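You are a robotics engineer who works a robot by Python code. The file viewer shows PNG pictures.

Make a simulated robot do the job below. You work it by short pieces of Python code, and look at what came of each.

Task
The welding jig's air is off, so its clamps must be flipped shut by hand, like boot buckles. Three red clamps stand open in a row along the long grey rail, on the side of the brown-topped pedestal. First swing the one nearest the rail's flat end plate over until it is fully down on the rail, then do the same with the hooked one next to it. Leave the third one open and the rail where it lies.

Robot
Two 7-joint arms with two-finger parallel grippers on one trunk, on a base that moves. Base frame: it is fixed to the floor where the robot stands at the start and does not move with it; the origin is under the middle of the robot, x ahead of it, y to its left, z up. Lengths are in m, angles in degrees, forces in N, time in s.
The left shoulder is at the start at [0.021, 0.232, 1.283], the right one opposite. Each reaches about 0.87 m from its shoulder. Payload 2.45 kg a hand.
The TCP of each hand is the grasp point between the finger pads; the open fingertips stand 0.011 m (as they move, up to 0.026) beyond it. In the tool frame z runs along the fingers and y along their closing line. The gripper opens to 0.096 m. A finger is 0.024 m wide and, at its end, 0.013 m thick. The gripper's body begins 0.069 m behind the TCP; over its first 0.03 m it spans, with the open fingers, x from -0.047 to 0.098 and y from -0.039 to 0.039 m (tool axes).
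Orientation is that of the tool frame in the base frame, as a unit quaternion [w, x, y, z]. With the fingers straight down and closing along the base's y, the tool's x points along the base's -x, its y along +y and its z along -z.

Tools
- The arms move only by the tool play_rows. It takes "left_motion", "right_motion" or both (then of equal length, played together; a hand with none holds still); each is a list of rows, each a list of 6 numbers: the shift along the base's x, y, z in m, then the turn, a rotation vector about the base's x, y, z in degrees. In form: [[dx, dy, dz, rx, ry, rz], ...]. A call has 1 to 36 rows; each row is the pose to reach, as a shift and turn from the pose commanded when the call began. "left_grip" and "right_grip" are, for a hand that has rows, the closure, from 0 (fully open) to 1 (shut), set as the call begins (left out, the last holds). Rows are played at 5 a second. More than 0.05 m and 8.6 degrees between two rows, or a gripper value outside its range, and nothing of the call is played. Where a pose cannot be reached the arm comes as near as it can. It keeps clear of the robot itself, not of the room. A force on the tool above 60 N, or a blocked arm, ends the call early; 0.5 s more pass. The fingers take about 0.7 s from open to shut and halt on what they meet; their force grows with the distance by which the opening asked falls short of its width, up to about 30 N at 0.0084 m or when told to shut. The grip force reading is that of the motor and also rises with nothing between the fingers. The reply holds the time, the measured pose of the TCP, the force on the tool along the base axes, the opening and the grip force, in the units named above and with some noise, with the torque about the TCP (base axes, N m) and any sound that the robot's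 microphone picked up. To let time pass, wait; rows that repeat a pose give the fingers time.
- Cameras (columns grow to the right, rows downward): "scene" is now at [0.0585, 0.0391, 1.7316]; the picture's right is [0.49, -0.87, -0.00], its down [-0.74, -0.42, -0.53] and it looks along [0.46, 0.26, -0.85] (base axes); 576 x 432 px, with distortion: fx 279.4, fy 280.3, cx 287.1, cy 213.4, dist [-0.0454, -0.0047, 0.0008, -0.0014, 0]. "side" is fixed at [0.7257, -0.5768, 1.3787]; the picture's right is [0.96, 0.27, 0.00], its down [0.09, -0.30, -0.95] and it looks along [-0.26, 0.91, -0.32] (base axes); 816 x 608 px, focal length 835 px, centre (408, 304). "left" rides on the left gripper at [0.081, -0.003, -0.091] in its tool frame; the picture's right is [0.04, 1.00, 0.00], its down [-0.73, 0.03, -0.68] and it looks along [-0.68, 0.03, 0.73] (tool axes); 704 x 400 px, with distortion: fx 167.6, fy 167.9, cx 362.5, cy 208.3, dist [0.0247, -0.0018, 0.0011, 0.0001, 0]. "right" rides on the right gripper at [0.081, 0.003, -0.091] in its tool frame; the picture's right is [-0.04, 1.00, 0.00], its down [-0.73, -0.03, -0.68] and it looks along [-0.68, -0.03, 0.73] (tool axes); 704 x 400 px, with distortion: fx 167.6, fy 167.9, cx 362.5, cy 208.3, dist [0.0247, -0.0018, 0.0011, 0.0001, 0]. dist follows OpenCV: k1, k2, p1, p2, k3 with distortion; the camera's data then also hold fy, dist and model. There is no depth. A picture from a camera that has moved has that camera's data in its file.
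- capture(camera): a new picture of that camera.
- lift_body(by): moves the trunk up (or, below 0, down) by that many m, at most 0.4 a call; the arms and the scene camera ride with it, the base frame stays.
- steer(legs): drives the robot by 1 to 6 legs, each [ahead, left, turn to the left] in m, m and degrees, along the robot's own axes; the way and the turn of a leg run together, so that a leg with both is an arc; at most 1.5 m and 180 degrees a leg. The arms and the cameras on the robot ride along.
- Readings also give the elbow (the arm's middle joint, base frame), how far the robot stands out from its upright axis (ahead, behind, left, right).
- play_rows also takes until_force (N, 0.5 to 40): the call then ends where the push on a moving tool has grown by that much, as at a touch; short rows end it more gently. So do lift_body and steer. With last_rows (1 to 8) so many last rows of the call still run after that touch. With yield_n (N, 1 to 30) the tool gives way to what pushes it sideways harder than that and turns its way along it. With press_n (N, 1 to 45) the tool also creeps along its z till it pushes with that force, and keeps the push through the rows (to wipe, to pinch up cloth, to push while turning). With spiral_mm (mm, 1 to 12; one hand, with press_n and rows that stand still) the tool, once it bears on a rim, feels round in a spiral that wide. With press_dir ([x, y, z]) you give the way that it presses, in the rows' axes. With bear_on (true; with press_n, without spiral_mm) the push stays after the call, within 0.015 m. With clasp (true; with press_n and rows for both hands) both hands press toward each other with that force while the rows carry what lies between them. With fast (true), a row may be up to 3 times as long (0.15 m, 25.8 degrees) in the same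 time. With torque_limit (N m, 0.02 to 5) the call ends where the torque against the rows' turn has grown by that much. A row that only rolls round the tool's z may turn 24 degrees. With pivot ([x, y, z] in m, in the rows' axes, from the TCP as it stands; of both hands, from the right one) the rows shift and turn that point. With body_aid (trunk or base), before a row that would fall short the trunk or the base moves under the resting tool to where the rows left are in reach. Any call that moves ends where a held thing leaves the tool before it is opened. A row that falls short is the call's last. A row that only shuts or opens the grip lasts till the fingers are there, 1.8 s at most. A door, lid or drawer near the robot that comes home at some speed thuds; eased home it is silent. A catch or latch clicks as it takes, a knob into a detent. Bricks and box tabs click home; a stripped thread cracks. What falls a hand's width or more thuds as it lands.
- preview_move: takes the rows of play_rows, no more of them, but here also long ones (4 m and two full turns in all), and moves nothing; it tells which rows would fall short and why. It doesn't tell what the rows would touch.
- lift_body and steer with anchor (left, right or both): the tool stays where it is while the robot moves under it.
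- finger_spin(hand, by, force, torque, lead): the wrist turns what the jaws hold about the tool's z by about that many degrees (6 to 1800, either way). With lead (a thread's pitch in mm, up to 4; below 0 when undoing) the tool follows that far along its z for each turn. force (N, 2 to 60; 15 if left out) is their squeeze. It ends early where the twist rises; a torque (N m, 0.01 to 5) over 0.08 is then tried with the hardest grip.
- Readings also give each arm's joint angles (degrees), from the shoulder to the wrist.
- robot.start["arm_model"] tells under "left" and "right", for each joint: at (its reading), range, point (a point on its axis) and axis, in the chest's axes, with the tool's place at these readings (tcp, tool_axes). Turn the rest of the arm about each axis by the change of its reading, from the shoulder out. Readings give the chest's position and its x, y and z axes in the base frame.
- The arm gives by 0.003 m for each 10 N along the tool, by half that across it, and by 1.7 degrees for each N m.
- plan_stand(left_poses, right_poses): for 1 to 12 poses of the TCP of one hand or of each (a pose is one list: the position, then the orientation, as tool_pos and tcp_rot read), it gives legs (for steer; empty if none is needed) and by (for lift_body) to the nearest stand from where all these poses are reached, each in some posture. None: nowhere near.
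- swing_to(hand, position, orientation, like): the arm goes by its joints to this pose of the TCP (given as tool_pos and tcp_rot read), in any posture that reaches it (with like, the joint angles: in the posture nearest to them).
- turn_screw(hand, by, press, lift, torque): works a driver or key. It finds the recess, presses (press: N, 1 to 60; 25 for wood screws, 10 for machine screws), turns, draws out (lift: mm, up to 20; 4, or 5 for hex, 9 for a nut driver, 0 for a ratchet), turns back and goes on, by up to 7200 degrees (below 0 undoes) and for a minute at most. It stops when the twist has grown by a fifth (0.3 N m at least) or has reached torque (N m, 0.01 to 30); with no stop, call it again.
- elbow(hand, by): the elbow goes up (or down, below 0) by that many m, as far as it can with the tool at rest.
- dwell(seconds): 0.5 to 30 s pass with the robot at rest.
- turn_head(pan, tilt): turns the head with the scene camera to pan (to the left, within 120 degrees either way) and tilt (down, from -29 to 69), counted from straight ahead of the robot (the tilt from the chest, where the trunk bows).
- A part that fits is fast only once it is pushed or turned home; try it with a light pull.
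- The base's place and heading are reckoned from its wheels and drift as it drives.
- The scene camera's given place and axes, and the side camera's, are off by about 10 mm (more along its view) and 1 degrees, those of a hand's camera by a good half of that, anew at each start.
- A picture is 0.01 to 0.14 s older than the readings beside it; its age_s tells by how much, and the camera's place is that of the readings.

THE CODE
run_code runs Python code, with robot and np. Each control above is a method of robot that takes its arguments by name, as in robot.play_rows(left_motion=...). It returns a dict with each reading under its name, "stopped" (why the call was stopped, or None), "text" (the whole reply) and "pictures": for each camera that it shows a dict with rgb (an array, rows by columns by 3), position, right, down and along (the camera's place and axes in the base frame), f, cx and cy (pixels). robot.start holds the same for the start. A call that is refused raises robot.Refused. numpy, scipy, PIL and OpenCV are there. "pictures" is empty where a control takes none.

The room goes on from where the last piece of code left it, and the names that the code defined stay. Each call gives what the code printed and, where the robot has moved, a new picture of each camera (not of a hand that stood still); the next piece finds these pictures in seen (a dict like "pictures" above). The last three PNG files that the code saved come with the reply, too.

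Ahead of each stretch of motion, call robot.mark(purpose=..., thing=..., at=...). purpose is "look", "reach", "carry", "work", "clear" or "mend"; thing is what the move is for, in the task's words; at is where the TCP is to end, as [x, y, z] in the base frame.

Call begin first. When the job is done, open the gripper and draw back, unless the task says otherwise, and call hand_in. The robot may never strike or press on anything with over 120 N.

Request:
begin()

```text
The code runs in /workdir/runs/start0.
clock: 0.0
left_tool_pos: [0.4586, 0.2499, 1.2252]
left_tcp_rot: [-0.001, 0.0, 1.0, -0.001]
left_contact_force: [0.8, -0.5, 0.0]
left_wrist_torque: [-0.02, 0.0, -0.01]
left_finger_gap: 0.0959
left_grip_force: 0.0
left_joint angles: [104.1, 50.9, -82.3, 103.2, 103.0, -105.5, 54.6]
left_elbow: [0.255, 0.4829, 1.3468]
right_tool_pos: [0.4242, -0.1529, 1.2973]
right_tcp_rot: [-0.001, 0.0, 1.0, 0.001]
right_contact_force: [-0.2, -0.7, 0.8]
right_wrist_torque: [-0.02, -0.01, 0.03]
right_finger_gap: 0.0961
right_grip_force: 0.0
right_joint angles: [107.6, 37.4, -73.8, 101.8, -70.0, 112.3, -109.6]
right_elbow: [0.2963, -0.4185, 1.3769]
trunk travel left (down, up): [-0.45, 0.117]
robot x, y, heading: [0.0019, 0.0028, -0.2]
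stands out: [0.511, 0.307, 0.553, 0.49]
chest position: [0.0067, 0.0013, 1.2817]
chest axes: [[0.9999, 0.0, -0.0108], [0.0, 1.0, -0.0006], [0.0108, 0.0006, 0.9999]]
head pan, tilt: [29.4, 57.7]
at 0 s; pictures: scene, right, left, side
```

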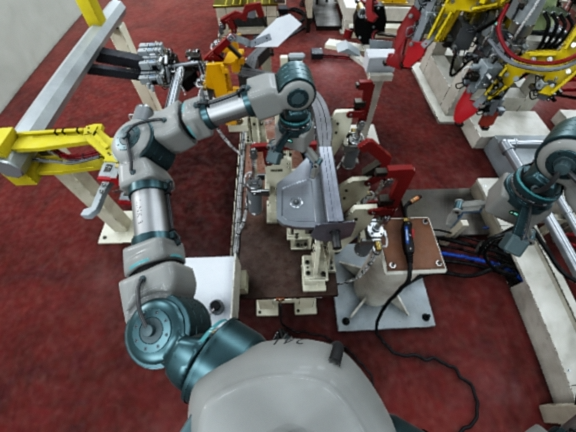

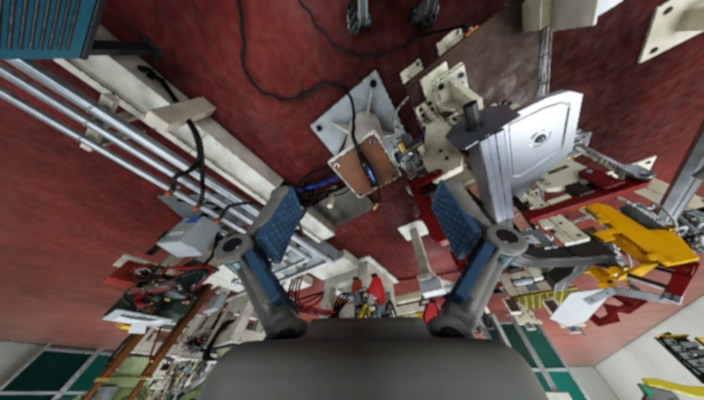

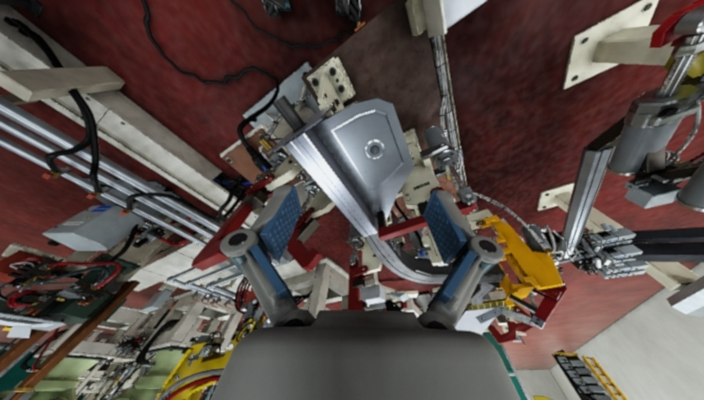

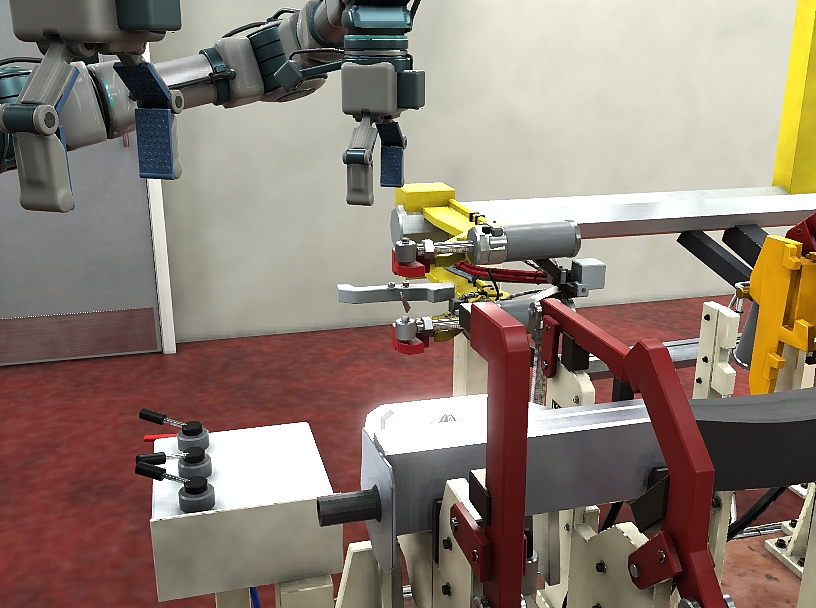

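```python
from PIL import Image
import cv2, json
S=robot.start
print(S.keys())
P=S['pictures']
for k,p in P.items():
    print(k,{a:(b if a!='rgb' else b.shape) for a,b in p.items()})
    Image.fromarray(p['rgb']).save(f'start_{k}.png')
def crop(p,box,s,name):
    im=Image.fromarray(p['rgb']).crop(box)
    im=im.resize((im.width*s,im.height*s),Image.LANCZOS)
    im.save(name)
crop(P['scene'],(250,40,470,300),5,'c1.png')
crop(P['side'],(400,270,816,608),3,'c2.png')
crop(P['right'],(320,60,620,300),4,'c3.png')
print(S['arm_model'])
```

```text
dict_keys(['stopped', 'text', 'clock', 'left_tool_pos', 'left_tcp_rot', 'left_contact_force', 'left_wrist_torque', 'left_finger_gap', 'left_grip_force', 'left_joint angles', 'left_elbow', 'right_tool_pos', 'right_tcp_rot', 'right_contact_force', 'right_wrist_torque', 'right_finger_gap', 'right_grip_force', 'right_joint angles', 'right_elbow', 'trunk travel left (down, up)', 'robot x, y, heading', 'stands out', 'chest position', 'chest axes', 'head pan, tilt', 'pictures', 'arm_model'])
scene {'position': array([0.0585, 0.0391, 1.7316]), 'right': array([ 0.4913, -0.871 , -0.0013]), 'down': array([-0.7382, -0.4155, -0.5314]), 'along': array([ 0.4623,  0.2621, -0.8471]), 'f': 279.4, 'cx': 287.1, 'cy': 213.4, 'fy': 280.3, 'dist': array([-0.0454, -0.0047,  0.0008, -0.0014,  0.    ]), 'model': 'radial', 'age_s': 0.055, 'rgb': (432, 576, 3)}
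right {'position': array([ 0.344 , -0.1493,  1.3886]), 'right': array([ 0.0413,  0.9992, -0.0025]), 'down': array([ 0.7333, -0.0287,  0.6792]), 'along': array([ 0.6786, -0.0298, -0.7339]), 'f': 167.6, 'cx': 362.5, 'cy': 208.3, 'fy': 167.9, 'dist': array([ 0.0247, -0.0018,  0.0011,  0.0001,  0.    ]), 'model': 'radial', 'age_s': 0.055, 'rgb': (400, 704, 3)}
left {'position': array([0.3771, 0.2479, 1.317 ]), 'right': array([-0.0406,  0.9992, -0.0025]), 'down': array([0.7355, 0.0317, 0.6768]), 'along': array([ 0.6763,  0.0256, -0.7362]), 'f': 167.6, 'cx': 362.5, 'cy': 208.3, 'fy': 167.9, 'dist': array([ 0.0247, -0.0018,  0.0011,  0.0001,  0.    ]), 'model': 'radial', 'age_s': 0.04, 'rgb': (400, 704, 3)}
side {'position': array([ 0.7257, -0.5768,  1.3787]), 'right': array([0.9627, 0.2706, 0.    ]), 'down': array([ 0.0854, -0.3039, -0.9489]), 'along': array([-0.2568,  0.9135, -0.3157]), 'f': 835.2, 'cx': 408.0, 'cy': 304.0, 'age_s': 0.053, 'rgb': (608, 816, 3)}
{'left': {'at': [104.13, 50.95, -82.35, 103.16, 102.95, -105.5, 54.57], 'range': [[-66.0, 170.0], [-23.0, 147.0], [-147.0, 147.0], [2.0, 144.0], [-164.0, 164.0], [-115.0, 115.0], [-172.0, 172.0]], 'point': [[0.015, 0.1606, 0.0013], [0.015, 0.2316, 0.0014], [0.0779, 0.3115, 0.0175], [0.2462, 0.4791, 0.0649], [0.3255, 0.4182, 0.0996], [0.445, 0.249, 0.1589], [0.4457, 0.249, 0.1039]], 'axis': [[0.0, -1.0, -0.0006], [-0.2478, -0.0006, 0.9688], [-0.6104, -0.7765, -0.1566], [0.3458, -0.0833, -0.9346], [-0.555, 0.785, -0.2753], [-0.8149, -0.5796, -0.01], [-0.013, 0.001, 0.9999]], 'slides': [False, False, False, False, False, False, False], 'tcp': [0.4477, 0.2488, -0.0477], 'tool_axes': [[-0.9999, 0.0001, -0.013], [0.0001, 1.0, -0.001], [0.013, -0.001, -0.9999]]}, 'right': {'at': [107.57, 37.37, -73.82, 101.84, -69.96, 112.34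, -109.56], 'range': [[-66.0, 170.0], [-23.0, 147.0], [-147.0, 147.0], [2.0, 144.0], [-164.0, 164.0], [-115.0, 115.0], [-172.0, 172.0]], 'point': [[0.015, -0.1622, 0.0011], [0.015, -0.2332, 0.0011], [0.0929, -0.2957, 0.0261], [0.289, -0.4184, 0.0978], [0.3454, -0.3434, 0.1468], [0.411, -0.1557, 0.2297], [0.4117, -0.1556, 0.1747]], 'axis': [[0.0, -1.0, -0.0006], [0.3055, 0.0006, -0.9522], [0.7567, -0.6072, 0.2424], [-0.4545, -0.222, 0.8626], [0.3046, 0.8713, 0.3848], [-0.9421, 0.335, -0.0128], [0.0137, 0.0004, -0.9999]], 'slides': [False, False, False, False, False, False, False], 'tcp': [0.4138, -0.1556, 0.0231], 'tool_axes': [[-0.9999, 0.0002, -0.0137], [0.0002, 1.0, 0.0004], [0.0137, 0.0004, -0.9999]]}}
at 0 s; pictures: c1.png, c2.png, c3.png
```

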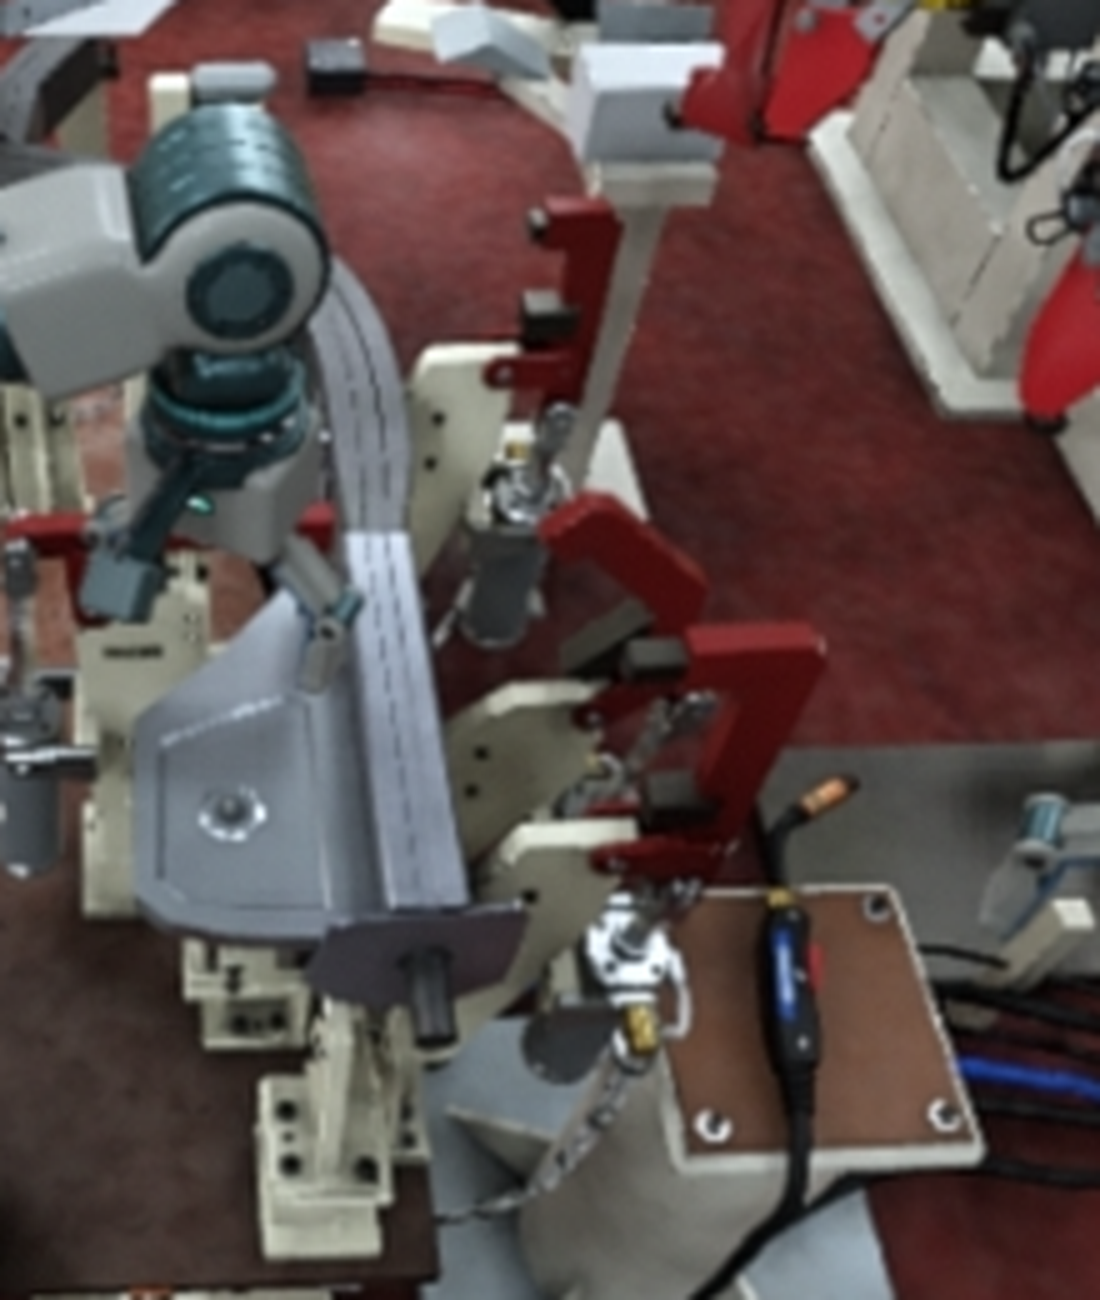

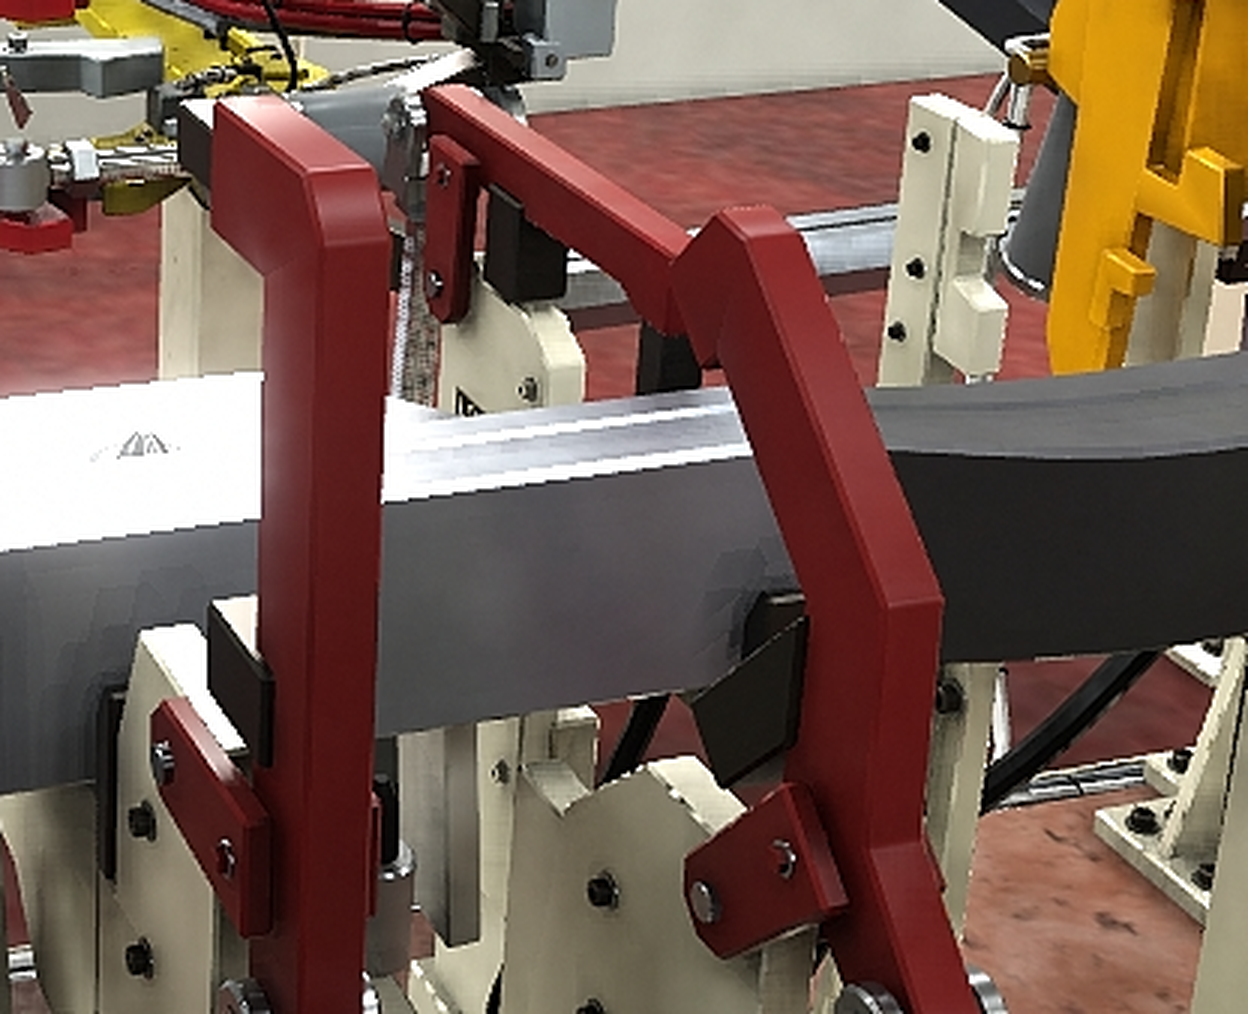

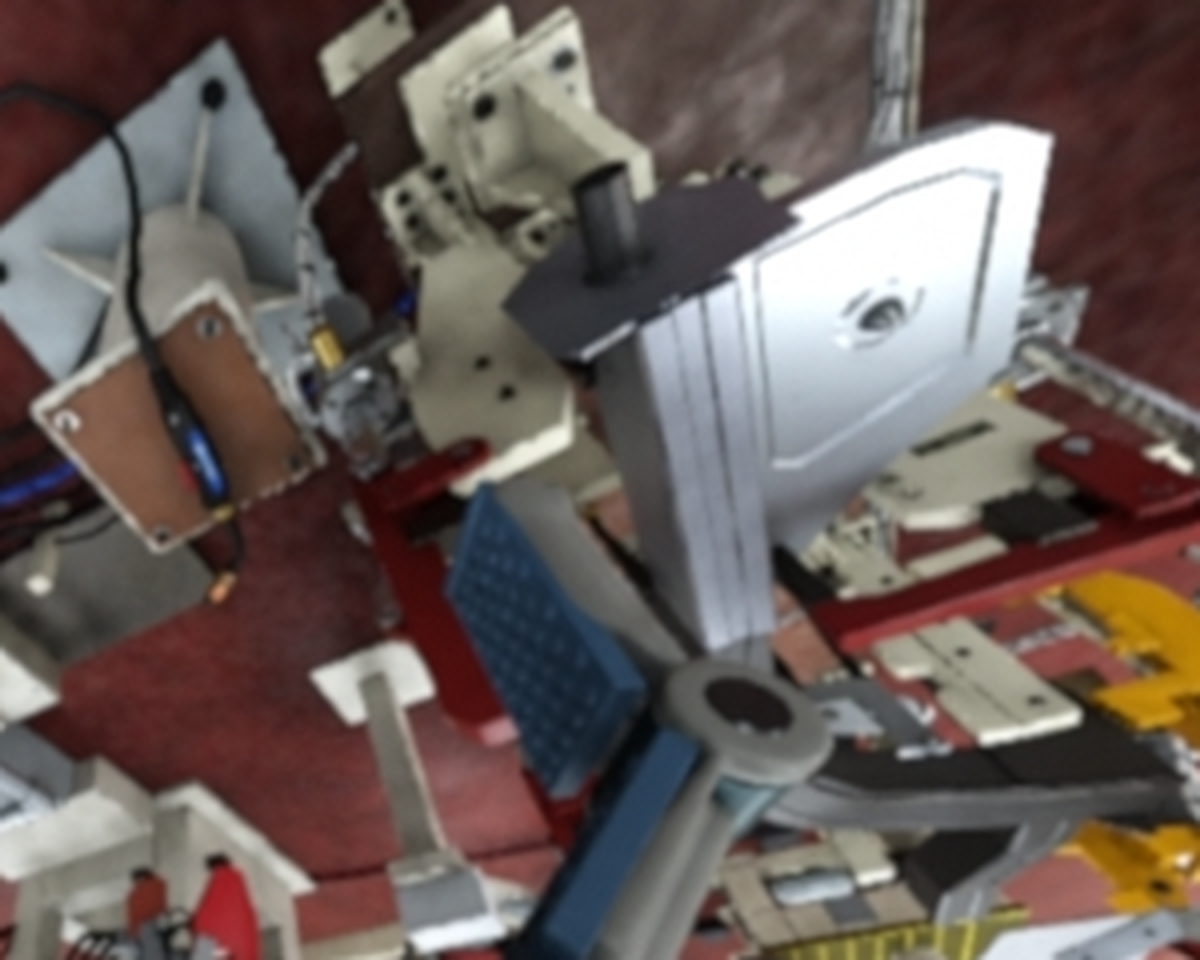

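```python
def avg(cam,n=6):
    ims=[];p=None
    for i in range(n):
        r=robot.capture(camera=cam); p=dict(r['pictures'][cam]); ims.append(p['rgb'].astype(float))
    p['rgb']=np.clip(np.mean(ims,0),0,255).astype(np.uint8)
    return p
A={c:avg(c) for c in ['scene','side','left','right']}
from PIL import ImageDraw
def crop(p,box,s,name,step=10,gamma=1.0,pts=None):
    rgb=(255*(p['rgb']/255.)**gamma).astype(np.uint8)
    im=Image.fromarray(rgb).crop(box)
    im=im.resize((im.width*s,im.height*s),Image.BICUBIC)
    d=ImageDraw.Draw(im)
    if step:
        for x in range((box[0]//step+1)*step,box[2],step):
            X=(x-box[0]+.5)*s; d.line([(X,0),(X,8)],fill=(0,255,0)); d.text((X-8,10),str(x),fill=(0,255,0))
        for y in range((box[1]//step+1)*step,box[3],step):
            Y=(y-box[1]+.5)*s; d.line([(0,Y),(8,Y)],fill=(0,255,0)); d.text((10,Y-5),str(y),fill=(0,255,0))
    if pts is not None:
        for (u,v) in pts:
            X=(u-box[0]+.5)*s;Y=(v-box[1]+.5)*s
            d.ellipse([X-3,Y-3,X+3,Y+3],outline=(0,255,255))
    im.save(name)
crop(A['scene'],(310,120,430,260),8,'c1.png',gamma=.7)
crop(A['left'],(170,100,420,330),5,'c2.png',gamma=.7)
crop(A['side'],(300,280,816,608),3,'c3.png',step=20,gamma=.7)
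```

```text
at 0 s; pictures: c1.png, c2.png, c3.png
```

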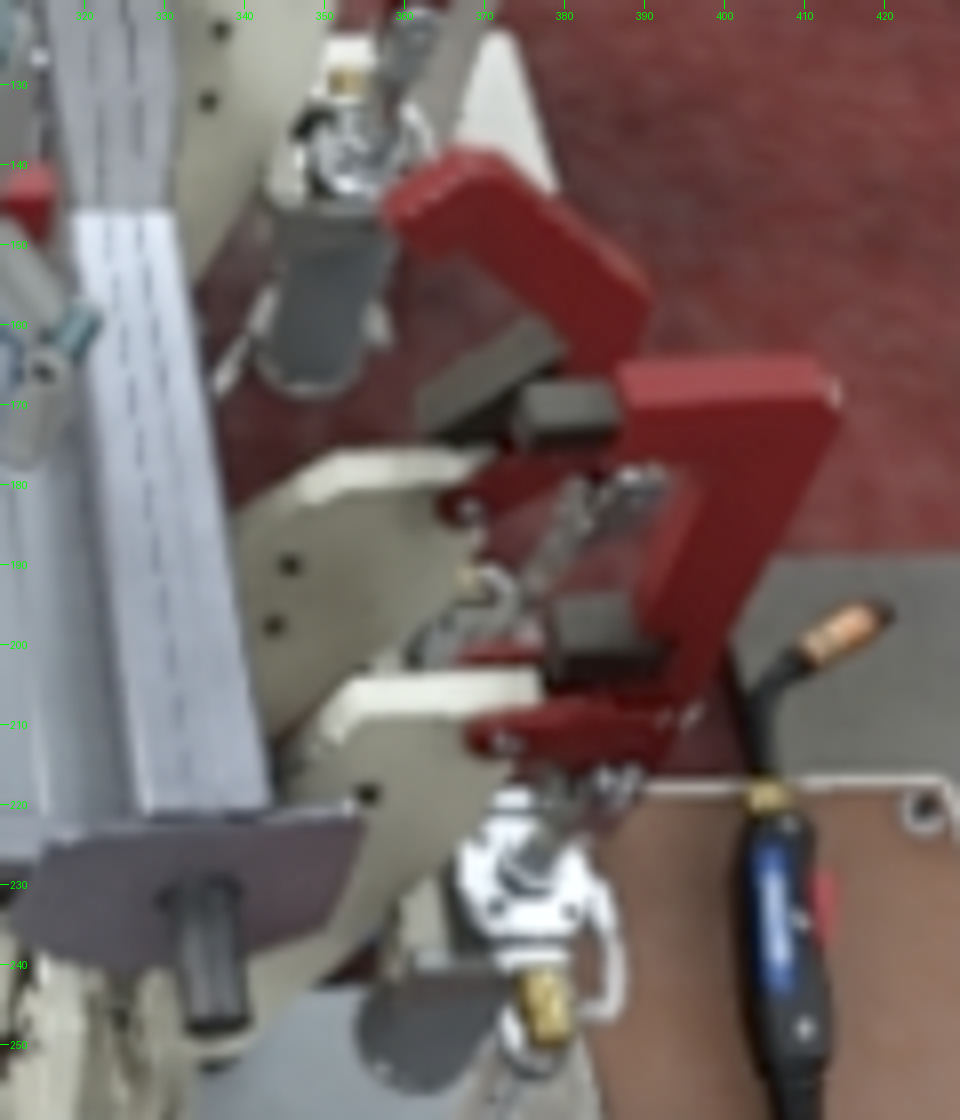

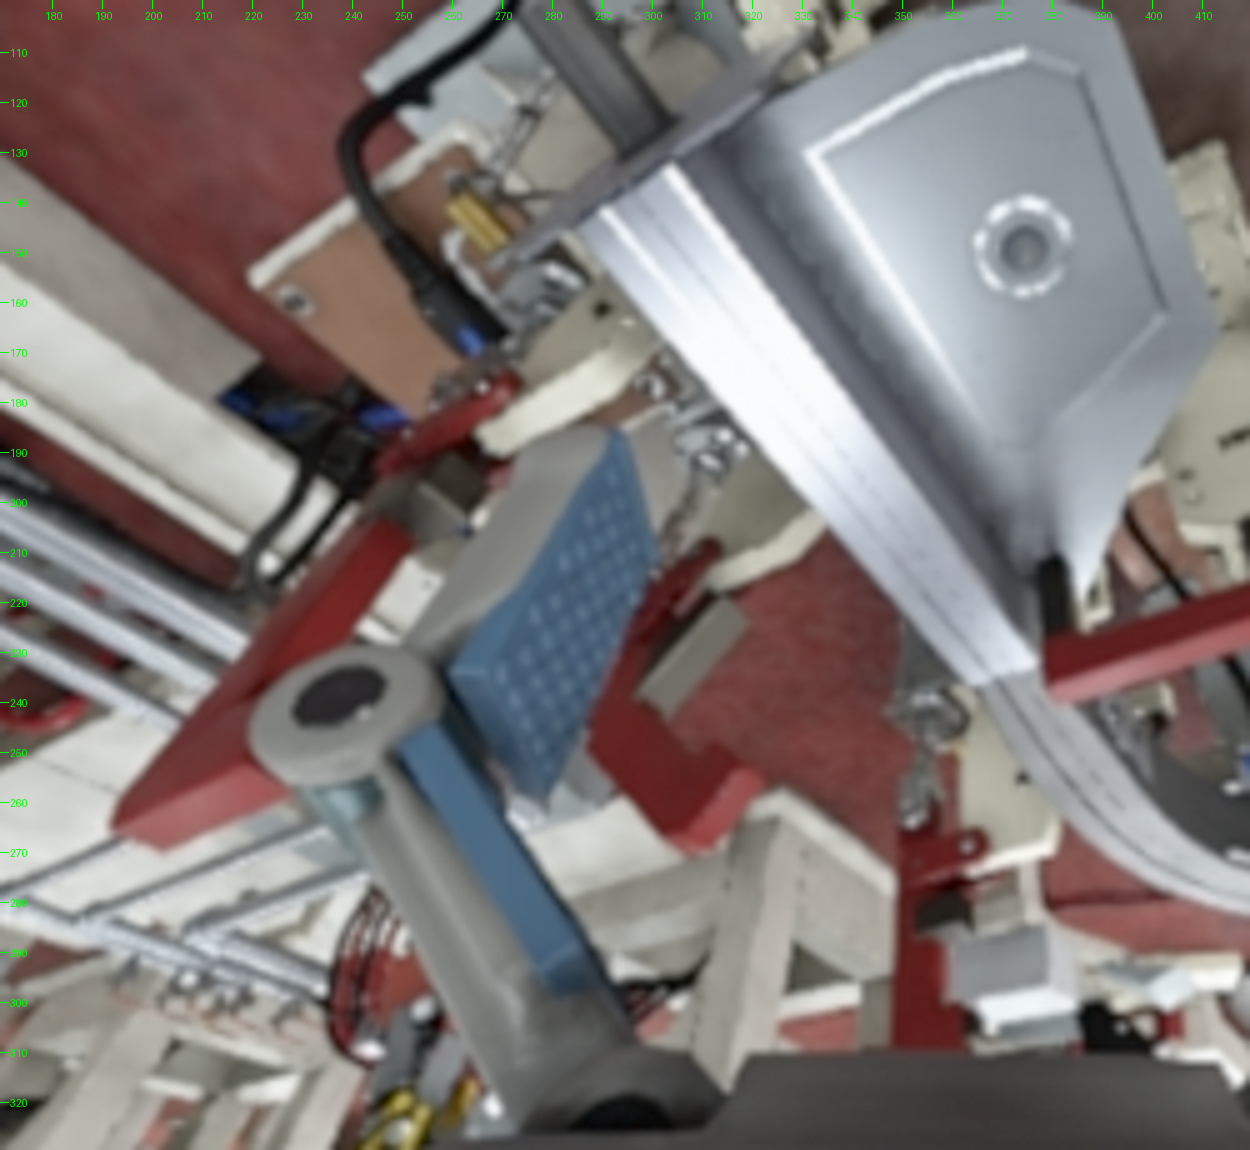

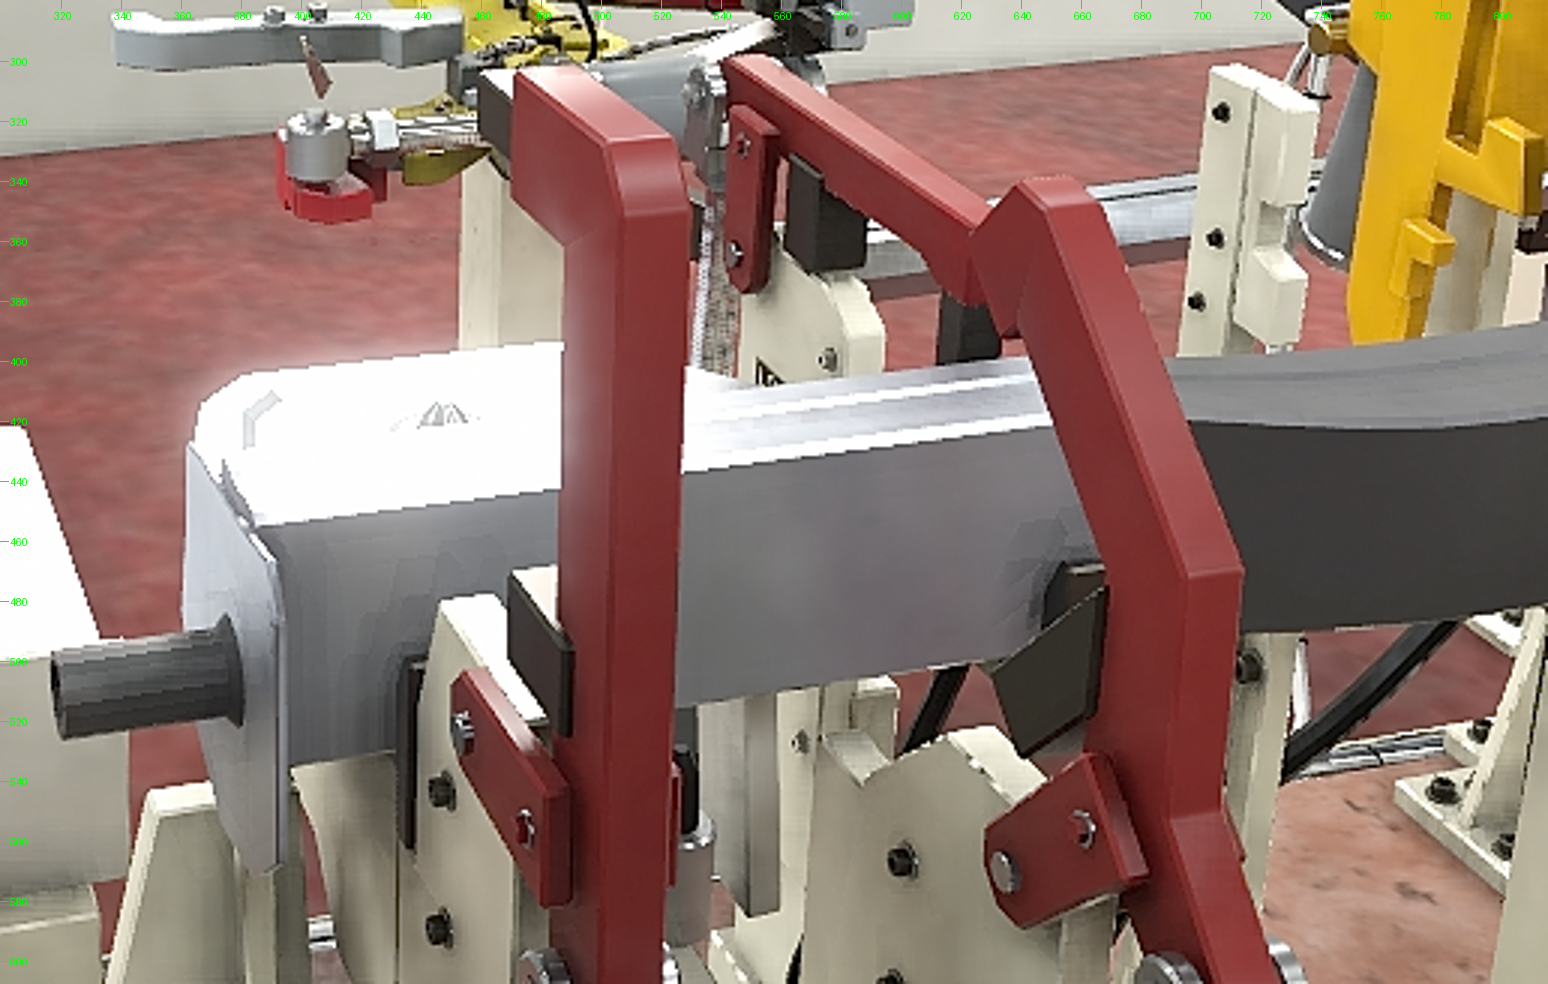

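```python
from scipy.spatial.transform import Rotation as Rot
from scipy.optimize import least_squares
def Kd(p):
    K=np.array([[p['f'],0,p['cx']],[0,p.get('fy',p['f']),p['cy']],[0,0,1.]]); d=np.array(p.get('dist',np.zeros(5)),float); return K,d
def RM(p): 
    M=np.array([p['right'],p['down'],p['along']],float); u,_,vt=np.linalg.svd(M); return u@vt
def ray(p,uv):
    K,d=Kd(p); x=cv2.undistortPointsIter(np.array([[uv]],float),K,d,None,None,(3,100,1e-9))[0,0]
    v=RM(p).T@np.array([x[0],x[1],1]); return np.array(p['position'],float),v/np.linalg.norm(v)
def proj(p,X):
    K,d=Kd(p); X=np.atleast_2d(X); c=(X-p['position'])@RM(p).T
    return cv2.projectPoints(c,np.zeros(3),np.zeros(3),K,d)[0][:,0]
def tri(obs):
    M=np.zeros((3,3));b=np.zeros(3)
    for p,uv in obs:
        o,v=ray(p,uv);Q=np.eye(3)-np.outer(v,v);M+=Q;b+=Q@o
    X=np.linalg.solve(M,b)
    return X,[np.round(proj(p,X)[0]-uv,1) for p,uv in obs]
F={
'piv1':dict(scene=(372.3,212.2),side=(453.3,523.5),left=(269.5,176.5),right=(436,172.5)),
'piv2':dict(scene=(367.8,183.3),side=(634.3,570.3)),
'bolt1a':dict(scene=(355.3,218.6),side=(446,543.5),left=(289.8,161),right=(446.2,157.6)),
'bolt2a':dict(scene=(345.7,190.1),side=(599.5,566.7)),
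'c1topin':dict(scene=(387.3,170.0),side=(471,304.5)),
'c1topout':dict(scene=(411,169),side=(502,328)),
'c1topout2':dict(scene=(414,171),side=(507,352),left=(192,264.5)),
'c1link':dict(scene=(395.5,209),side=(474.5,555.5)),
'railcorner':dict(scene=(343.3,220.5),side=(383.5,455),left=(284,145)),
'boss':dict(scene=(296,201.5),side=(447,415),left=(374.3,149.5),right=(541,138)),
'c2tip':dict(scene=(357.5,146.5),side=(623.5,359)),
'c2top':dict(scene=(368,141),side=(640,340)),
'c2elbow':dict(scene=(390.7,158),side=(694.5,471.5)),
}
for n,o in F.items():
    X,e=tri([(A[c],uv) for c,uv in o.items()]); print(n,np.round(X,4),e)
crop(A['right'],(370,90,600,290),6,'c1.png',gamma=.7)
crop(A['side'],(0,0,440,230),3,'c2.png',step=20,gamma=.8)
crop(A['scene'],(260,130,380,260),8,'c3.png',gamma=.8)
```

```text
piv1 [0.5986 0.0378 0.9773] [array([-1.5,  2.1]), array([ 5.6, -7.2]), array([-0.3,  0.3]), array([-2.2,  0.6])]
piv2 [0.7536 0.0915 0.9204] [array([-0. ,  1.8]), array([ 5.6, -4.8])]
bolt1a [0.5817 0.0765 0.9295] [array([-0.8,  2.2]), array([ 3.1, -7.5]), array([0.9, 0.1]), array([-2.5,  1.2])]
bolt2a [0.7225 0.1572 0.8721] [array([0. , 1.7]), array([ 5. , -4.1])]
c1topin [0.6062 0.0461 1.1713] [array([-0.1,  1.7]), array([ 4.2, -3.9])]
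c1topout [ 0.6398 -0.0079  1.1733] [array([-0.1,  1.6]), array([ 4.2, -3.8])]
c1topout2 [ 0.647  -0.0214  1.1657] [array([1.5, 1.6]), array([  5.6, -10.7]), array([ 3.3, -3.5])]
c1link [ 0.6326 -0.0284  0.9957] [array([0.3, 2.9]), array([ 9.6, -7.3])]
railcorner [0.5155 0.1009 0.995 ] [array([0. , 2.2]), array([ 4.6, -3.6]), array([0.1, 0.9])]
boss [0.5307 0.2787 0.9564] [array([-1.7,  1.1]), array([-1.1, -3.7]), array([-0.2, -0.3]), array([-4.4,  3. ])]
c2tip [0.7274 0.1613 1.094 ] [array([-0.2,  1.9]), array([ 4.7, -4.7])]
c2top [0.7389 0.1371 1.1215] [array([-0.2,  1.5]), array([ 3.6, -3.7])]
c2elbow [0.7888 0.0551 1.0441] [array([-0.1,  1.3]), array([ 3.8, -3.5])]
at 0 s; pictures: c1.png, c2.png, c3.png
```

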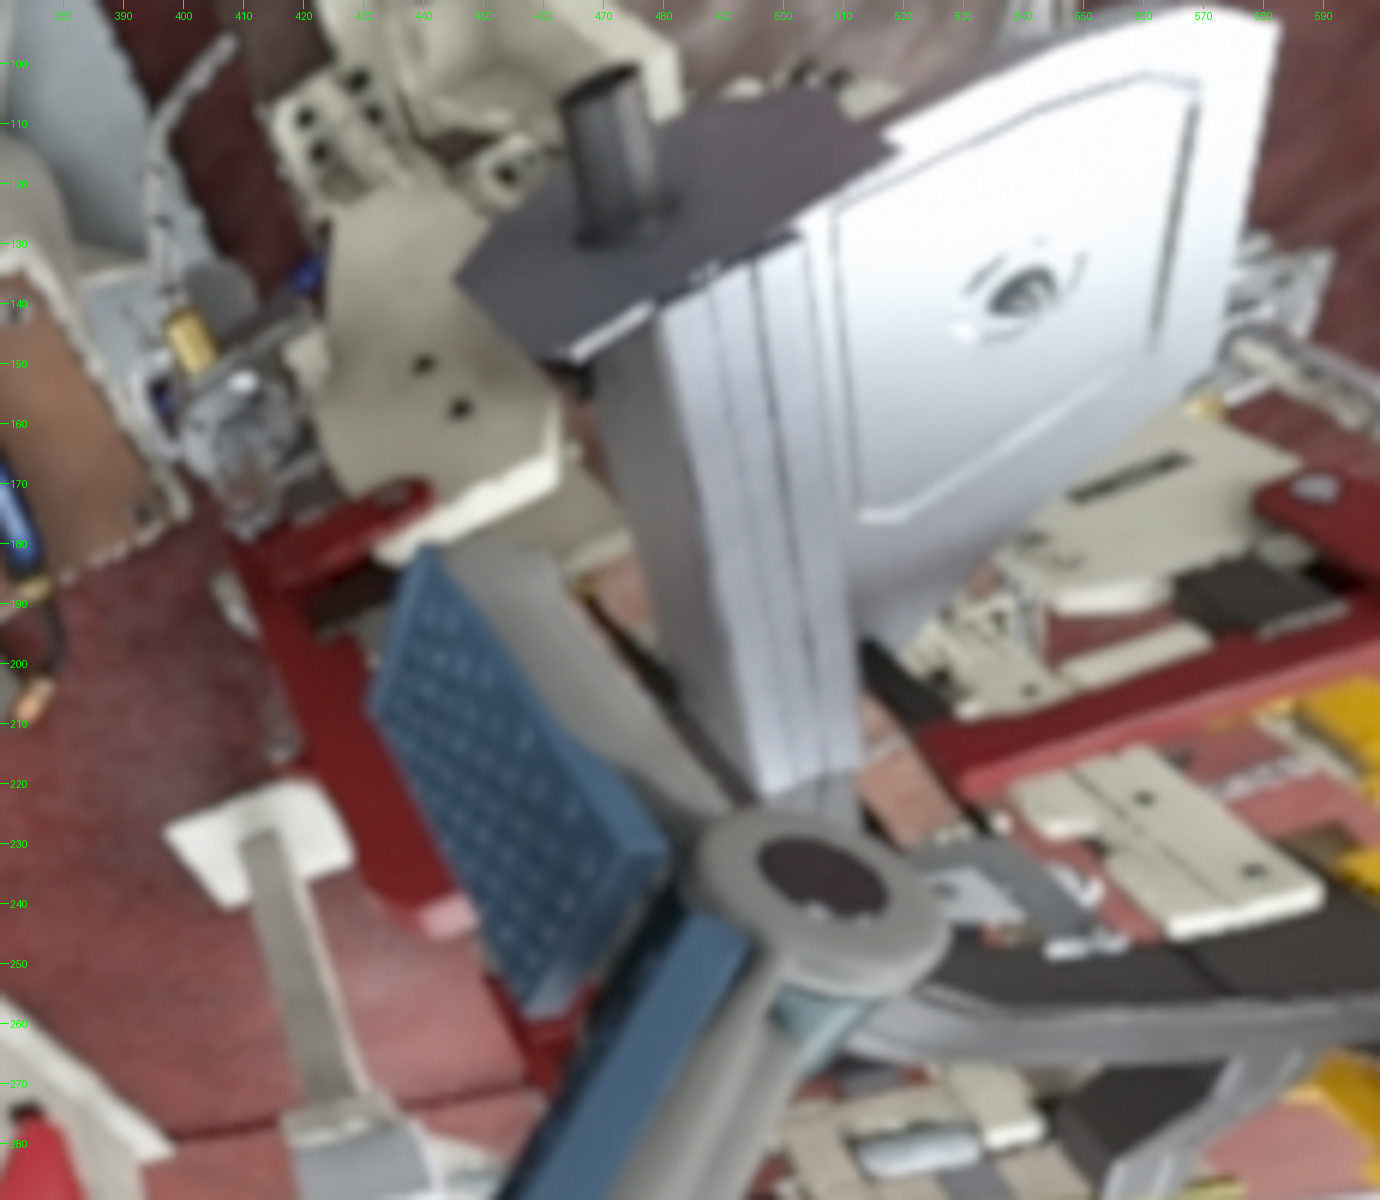

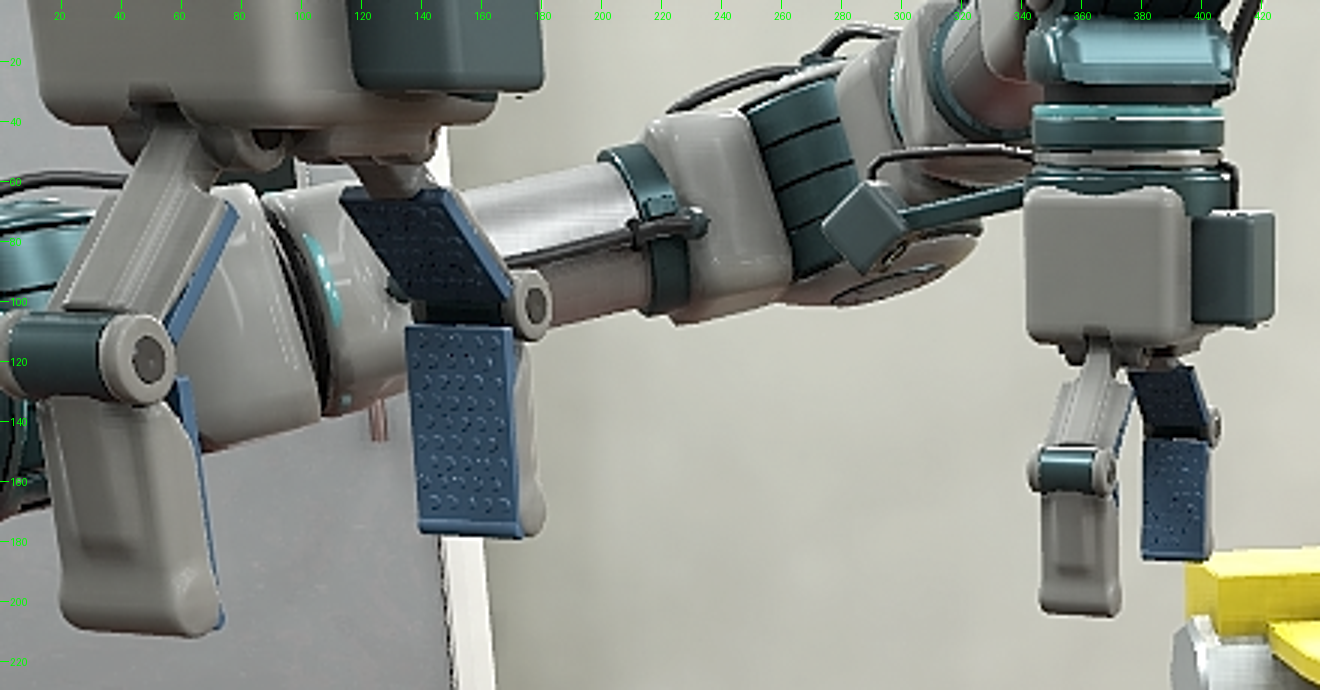

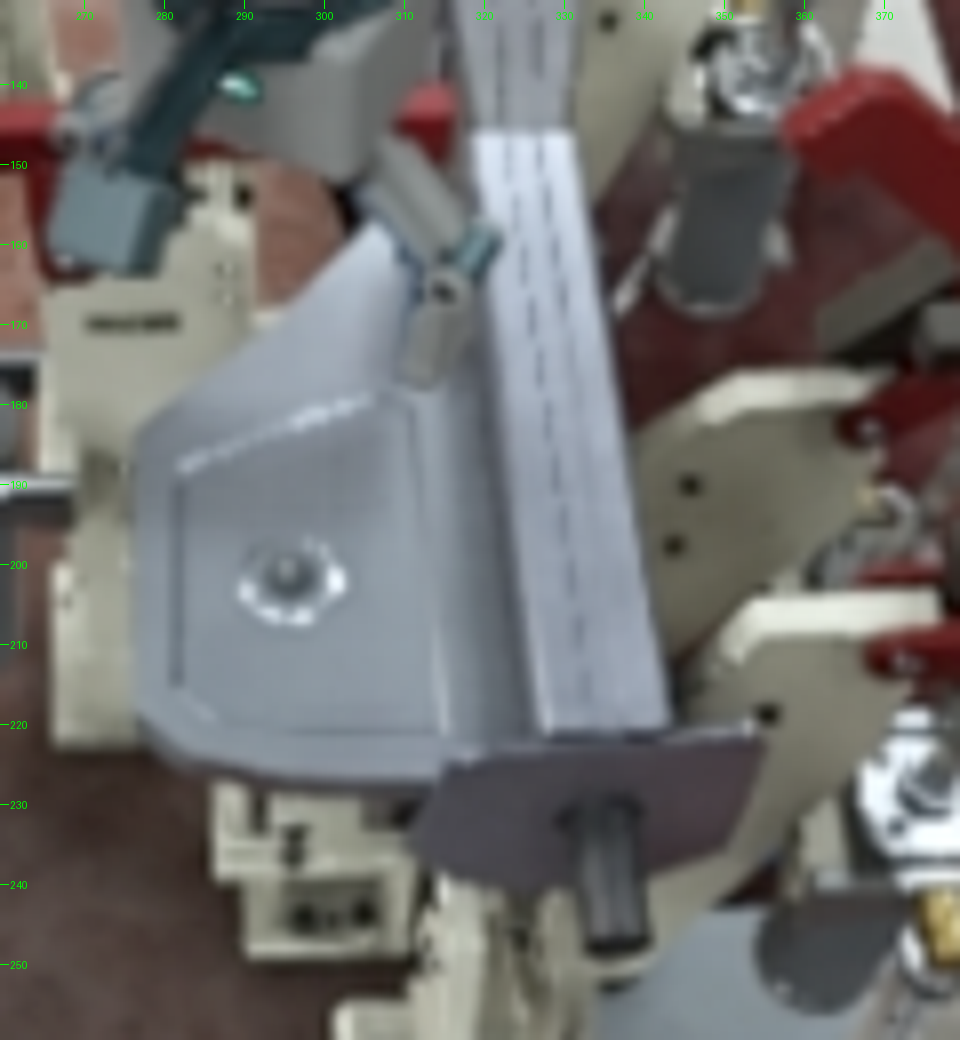

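```python
def qR(q): return Rot.from_quat([q[1],q[2],q[3],q[0]])
def Rq(R): 
    q=R.as_quat(); return [q[3],q[0],q[1],q[2]]
def toolpt(S,h,v): return np.array(S[h+'_tool_pos'])+qR(S[h+'_tcp_rot']).apply(v)
known=[('side',toolpt(S,'right',[0,.048,.011]),(156.5,178),1.5),
('side',toolpt(S,'left',[0,.048,.011]),(391.5,185.8),1.5),
('side',toolpt(S,'right',[-.011,-.048,.011]),(74,208),2),
('scene',toolpt(S,'left',[0.008,-.054,.011]),(312,177.3),1.5),
]
for c,X,uv,s in known: print(c,proj(A[c],X),uv)
F['bolt1b']=dict(side=(445.5,589.5),right=(440,150))
F['railjoin']=dict(scene=(331,145.7),left=(365.5,237),right=(496.5,222))
F['railjoinL']=dict(scene=(318.7,146),left=(377,232.5),right=(513,217))
F['railcorner']['right']=(479,141.5)
F['bolt2b']=dict(scene=(343.7,197.6),side=(596,607))
F['platecorner']=dict(scene=(355,221),side=(391,467),right=(465,149),left=(269.5,152))
F['pedbolt']=dict(scene=(439,262.8),left=(228.5,159.8),right=(336.3,164.7))
F['c1topout2']['right']=(440,243)
F['boss']['right']=(540,139)
F['c2top']['left']=(304,267.5)
F['c2elbow']['left']=(287,248)
F['c2tip']['left']=(320,254)
cams=['scene','side','left','right']
def adj(p,d):
    q=dict(p);q['position']=np.array(p['position'])+d[:3];R=Rot.from_rotvec(d[3:])
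    for k in ['right','down','along']: q[k]=R.apply(p[k])
    return q
def BA(F):
    names=list(F);X0=np.array([tri([(A[c],uv) for c,uv in F[n].items()])[0] for n in names])
    def res(x):
        D=x[:24].reshape(4,6);X=x[24:].reshape(-1,3);C={c:adj(A[c],D[i]) for i,c in enumerate(cams)}
        r=[]
        for i,c in enumerate(cams):
            k=1 if i<2 else .6
            r+=list(D[i,:3]/(.007*k))+list(D[i,3:]/np.radians(.7*k))
        for j,n in enumerate(names):
            for c,uv in F[n].items(): r+=list((proj(C[c],X[j])[0]-uv)/(1.2 if c=='side' else .7))
        for c,Xk,uv,s in known: r+=list((proj(C[c],Xk)[0]-uv)/s)
        return np.array(r)
    o=least_squares(res,np.r_[np.zeros(24),X0.ravel()],loss='soft_l1',x_scale=.01)
    D=o.x[:24].reshape(4,6);C={c:adj(A[c],D[i]) for i,c in enumerate(cams)}
    X=dict(zip(names,o.x[24:].reshape(-1,3)))
    for i,c in enumerate(cams): print(c,np.round(D[i,:3]*1000,1),np.round(np.degrees(D[i,3:]),2))
    for n in names: print(n,np.round(X[n],4),{c:tuple(np.round(proj(C[c],X[n])[0]-uv,1)) for c,uv in F[n].items()})
    return C,X,D
np.set_printoptions(suppress=True,linewidth=200,legacy='1.25') if np.__version__>='2' else np.set_printoptions(suppress=True,linewidth=200)
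C,X,D=BA(F)
for c,Xk,uv,s in known: print(c,proj(C[c],Xk),uv)
```

```text
side [[155.46472861 177.26152481]] (156.5, 178)
side [[389.4175711  183.69845835]] (391.5, 185.8)
side [[ 75.64635502 208.24841257]] (74, 208)
scene [[311.06701169 179.63918487]] (312, 177.3)
scene [-5.9 -2.4  4. ] [ 0.36  0.44 -0.23]
side [-0.7  4.9  1.8] [ 0.1  -0.53  0.32]
left [ 0.4  0.2 -6.5] [ 0.05  0.   -0.06]
right [  4.1  -6.7 -12.1] [ 0.6   0.09 -0.38]
piv1 [0.5958 0.037  0.9747] {'scene': (-0.5, 0.5), 'side': (1.3, 0.2), 'left': (-2.0, 0.1), 'right': (0.6, -0.4)}
piv2 [0.749  0.0942 0.9198] {'scene': (0.0, 0.0), 'side': (0.0, -0.0)}
bolt1a [0.58   0.0763 0.926 ] {'scene': (0.4, 0.5), 'side': (0.1, -0.0), 'left': (0.1, 0.0), 'right': (0.2, 0.1)}
bolt2a [0.7181 0.1608 0.8709] {'scene': (0.0, 0.1), 'side': (0.0, -0.0)}
c1topin [0.6016 0.0465 1.1709] {'scene': (-0.0, 0.1), 'side': (0.1, -0.1)}
c1topout [ 0.6355 -0.0074  1.1734] {'scene': (0.0, -0.4), 'side': (-0.2, 0.2)}
c1topout2 [ 0.6413 -0.0166  1.1673] {'scene': (0.1, -1.1), 'side': (0.2, -10.7), 'left': (0.1, -0.6), 'right': (-4.2, -1.8)}
c1link [ 0.6262 -0.0269  0.9923] {'scene': (0.1, 1.9), 'side': (0.4, -0.3)}
railcorner [0.5112 0.1037 0.9929] {'scene': (0.0, 0.6), 'side': (0.7, -0.4), 'left': (-0.0, -0.5), 'right': (-0.1, 0.3)}
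boss [0.5312 0.2789 0.9524] {'scene': (0.0, -0.4), 'side': (-0.4, 2.5), 'left': (-0.3, 0.2), 'right': (1.0, 0.2)}
c2tip [0.7221 0.1623 1.0944] {'scene': (-0.2, 0.5), 'side': (0.7, -0.7), 'left': (-0.2, -0.5)}
c2top [0.7335 0.1333 1.1239] {'scene': (1.3, 0.0), 'side': (-0.5, 0.2), 'left': (0.7, 0.3)}
c2elbow [0.7842 0.0562 1.0455] {'scene': (0.1, -0.9), 'side': (-0.9, 0.8), 'left': (0.3, 1.8)}
bolt1b [0.5805 0.0762 0.8752] {'side': (-0.2, 0.2), 'right': (0.2, 0.3)}
railjoin [0.7857 0.2719 0.9943] {'scene': (-0.6, -0.2), 'left': (-0.3, 0.0), 'right': (-0.1, -0.1)}
railjoinL [0.757  0.3053 1.    ] {'scene': (0.3, 0.1), 'left': (0.2, 0.2), 'right': (0.0, -0.3)}
bolt2b [0.7183 0.1609 0.8226] {'scene': (-0.0, -0.2), 'side': (-0.1, 0.1)}
platecorner [0.5254 0.0746 0.9978] {'scene': (-0.9, -0.2), 'side': (-1.7, -0.1), 'right': (-0.7, 0.6), 'left': (0.2, 0.1)}
pedbolt [ 0.7266 -0.2928  0.658 ] {'scene': (-0.2, -0.1), 'left': (-0.0, -0.2), 'right': (-0.2, 0.2)}
side [[155.90659716 178.04879179]] (156.5, 178)
side [[391.90610248 185.2072294 ]] (391.5, 185.8)
side [[ 74.55716945 209.31132134]] (74, 208)
scene [[312.4804926  177.36018687]] (312, 177.3)
at 0 s; pictures: none, as the robot has not moved
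```

```python
th=np.radians(31.7); ea=np.array([np.cos(th),np.sin(th),0]); eb=np.array([-np.sin(th),np.cos(th),0]); ez=np.array([0,0,1.])
J=np.array([ea,eb,ez])
toJ=lambda X: np.asarray(X)@J.T
frJ=lambda Y: np.asarray(Y)@J
for n in X: print(n,np.round(toJ(X[n]),4))
def onplane(p,uv,ax,val):
    o,v=ray(p,uv);o=toJ(o);v=toJ(v);return o+v*(val-o[ax])/v[ax]
def rect(p,a,br=(-.45,-.05),zr=(.82,1.22),res=.0006,gamma=.7):
    bs=np.arange(br[1],br[0],-res); zs=np.arange(zr[1],zr[0],-res)
    B,Z=np.meshgrid(bs,zs); Y=np.stack([np.full(B.shape,a),B,Z],-1).reshape(-1,3)
    K,d=Kd(p); c=(frJ(Y)-p['position'])@RM(p).T
    x=c[:,0]/c[:,2];y=c[:,1]/c[:,2];r2=x*x+y*y;k=1+d[0]*r2+d[1]*r2*r2
    xd=x*k+2*d[2]*x*y+d[3]*(r2+2*x*x);yd=y*k+d[2]*(r2+2*y*y)+2*d[3]*x*y
    u=(K[0,0]*xd+K[0,2]).reshape(B.shape).astype(np.float32);v=(K[1,1]*yd+K[1,2]).reshape(B.shape).astype(np.float32)
    rgb=(255*(p['rgb']/255.)**gamma).astype(np.uint8)
    im=Image.fromarray(cv2.remap(rgb,u,v,cv2.INTER_CUBIC)); dr=ImageDraw.Draw(im,'RGBA')
    for b in np.arange(np.ceil(br[0]*50)/50,br[1],.02):
        xx=(br[1]-b)/res; dr.line([(xx,0),(xx,im.height)],fill=(0,255,0,50)); dr.text((xx-12,2),f'{b*1000:.0f}',fill=(0,255,0))
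    for z in np.arange(np.ceil(zr[0]*50)/50,zr[1],.02):
        yy=(zr[1]-z)/res; dr.line([(0,yy),(im.width,yy)],fill=(0,255,0,50)); dr.text((2,yy-5),f'{z*1000:.0f}',fill=(0,255,0))
    return im
def hcat(ims,name):
    W=sum(i.width for i in ims);H=max(i.height for i in ims);o=Image.new('RGB',(W,H));x=0
    for i in ims:o.paste(i,(x,0));x+=i.width
    o.save(name)
hcat([rect(C['side'],.5365),rect(C['scene'],.5365)],'c1.png')
hcat([rect(C['side'],.695),rect(C['scene'],.695)],'c2.png')
hcat([rect(C['left'],.695),rect(C['right'],.5365)],'c3.png')
```

```text
piv1 [ 0.5264 -0.2816  0.9747]
piv2 [ 0.6868 -0.3135  0.9198]
bolt1a [ 0.5336 -0.2399  0.926 ]
bolt2a [ 0.6954 -0.2405  0.8709]
c1topin [ 0.5363 -0.2766  1.1709]
c1topout [ 0.5368 -0.3403  1.1734]
c1topout2 [ 0.5369 -0.3511  1.1673]
c1link [ 0.5186 -0.3519  0.9923]
railcorner [ 0.4895 -0.1804  0.9929]
boss [ 0.5985 -0.0418  0.9524]
c2tip [ 0.6996 -0.2413  1.0944]
c2top [ 0.6941 -0.272   1.1239]
c2elbow [ 0.6967 -0.3642  1.0455]
bolt1b [ 0.534  -0.2402  0.8752]
railjoin [ 0.8114 -0.1815  0.9943]
railjoinL [ 0.8045 -0.138   1.    ]
bolt2b [ 0.6957 -0.2406  0.8226]
platecorner [ 0.4862 -0.2126  0.9978]
pedbolt [ 0.4643 -0.6309  0.658 ]
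at 0 s; pictures: c1.png, c2.png, c3.png
```

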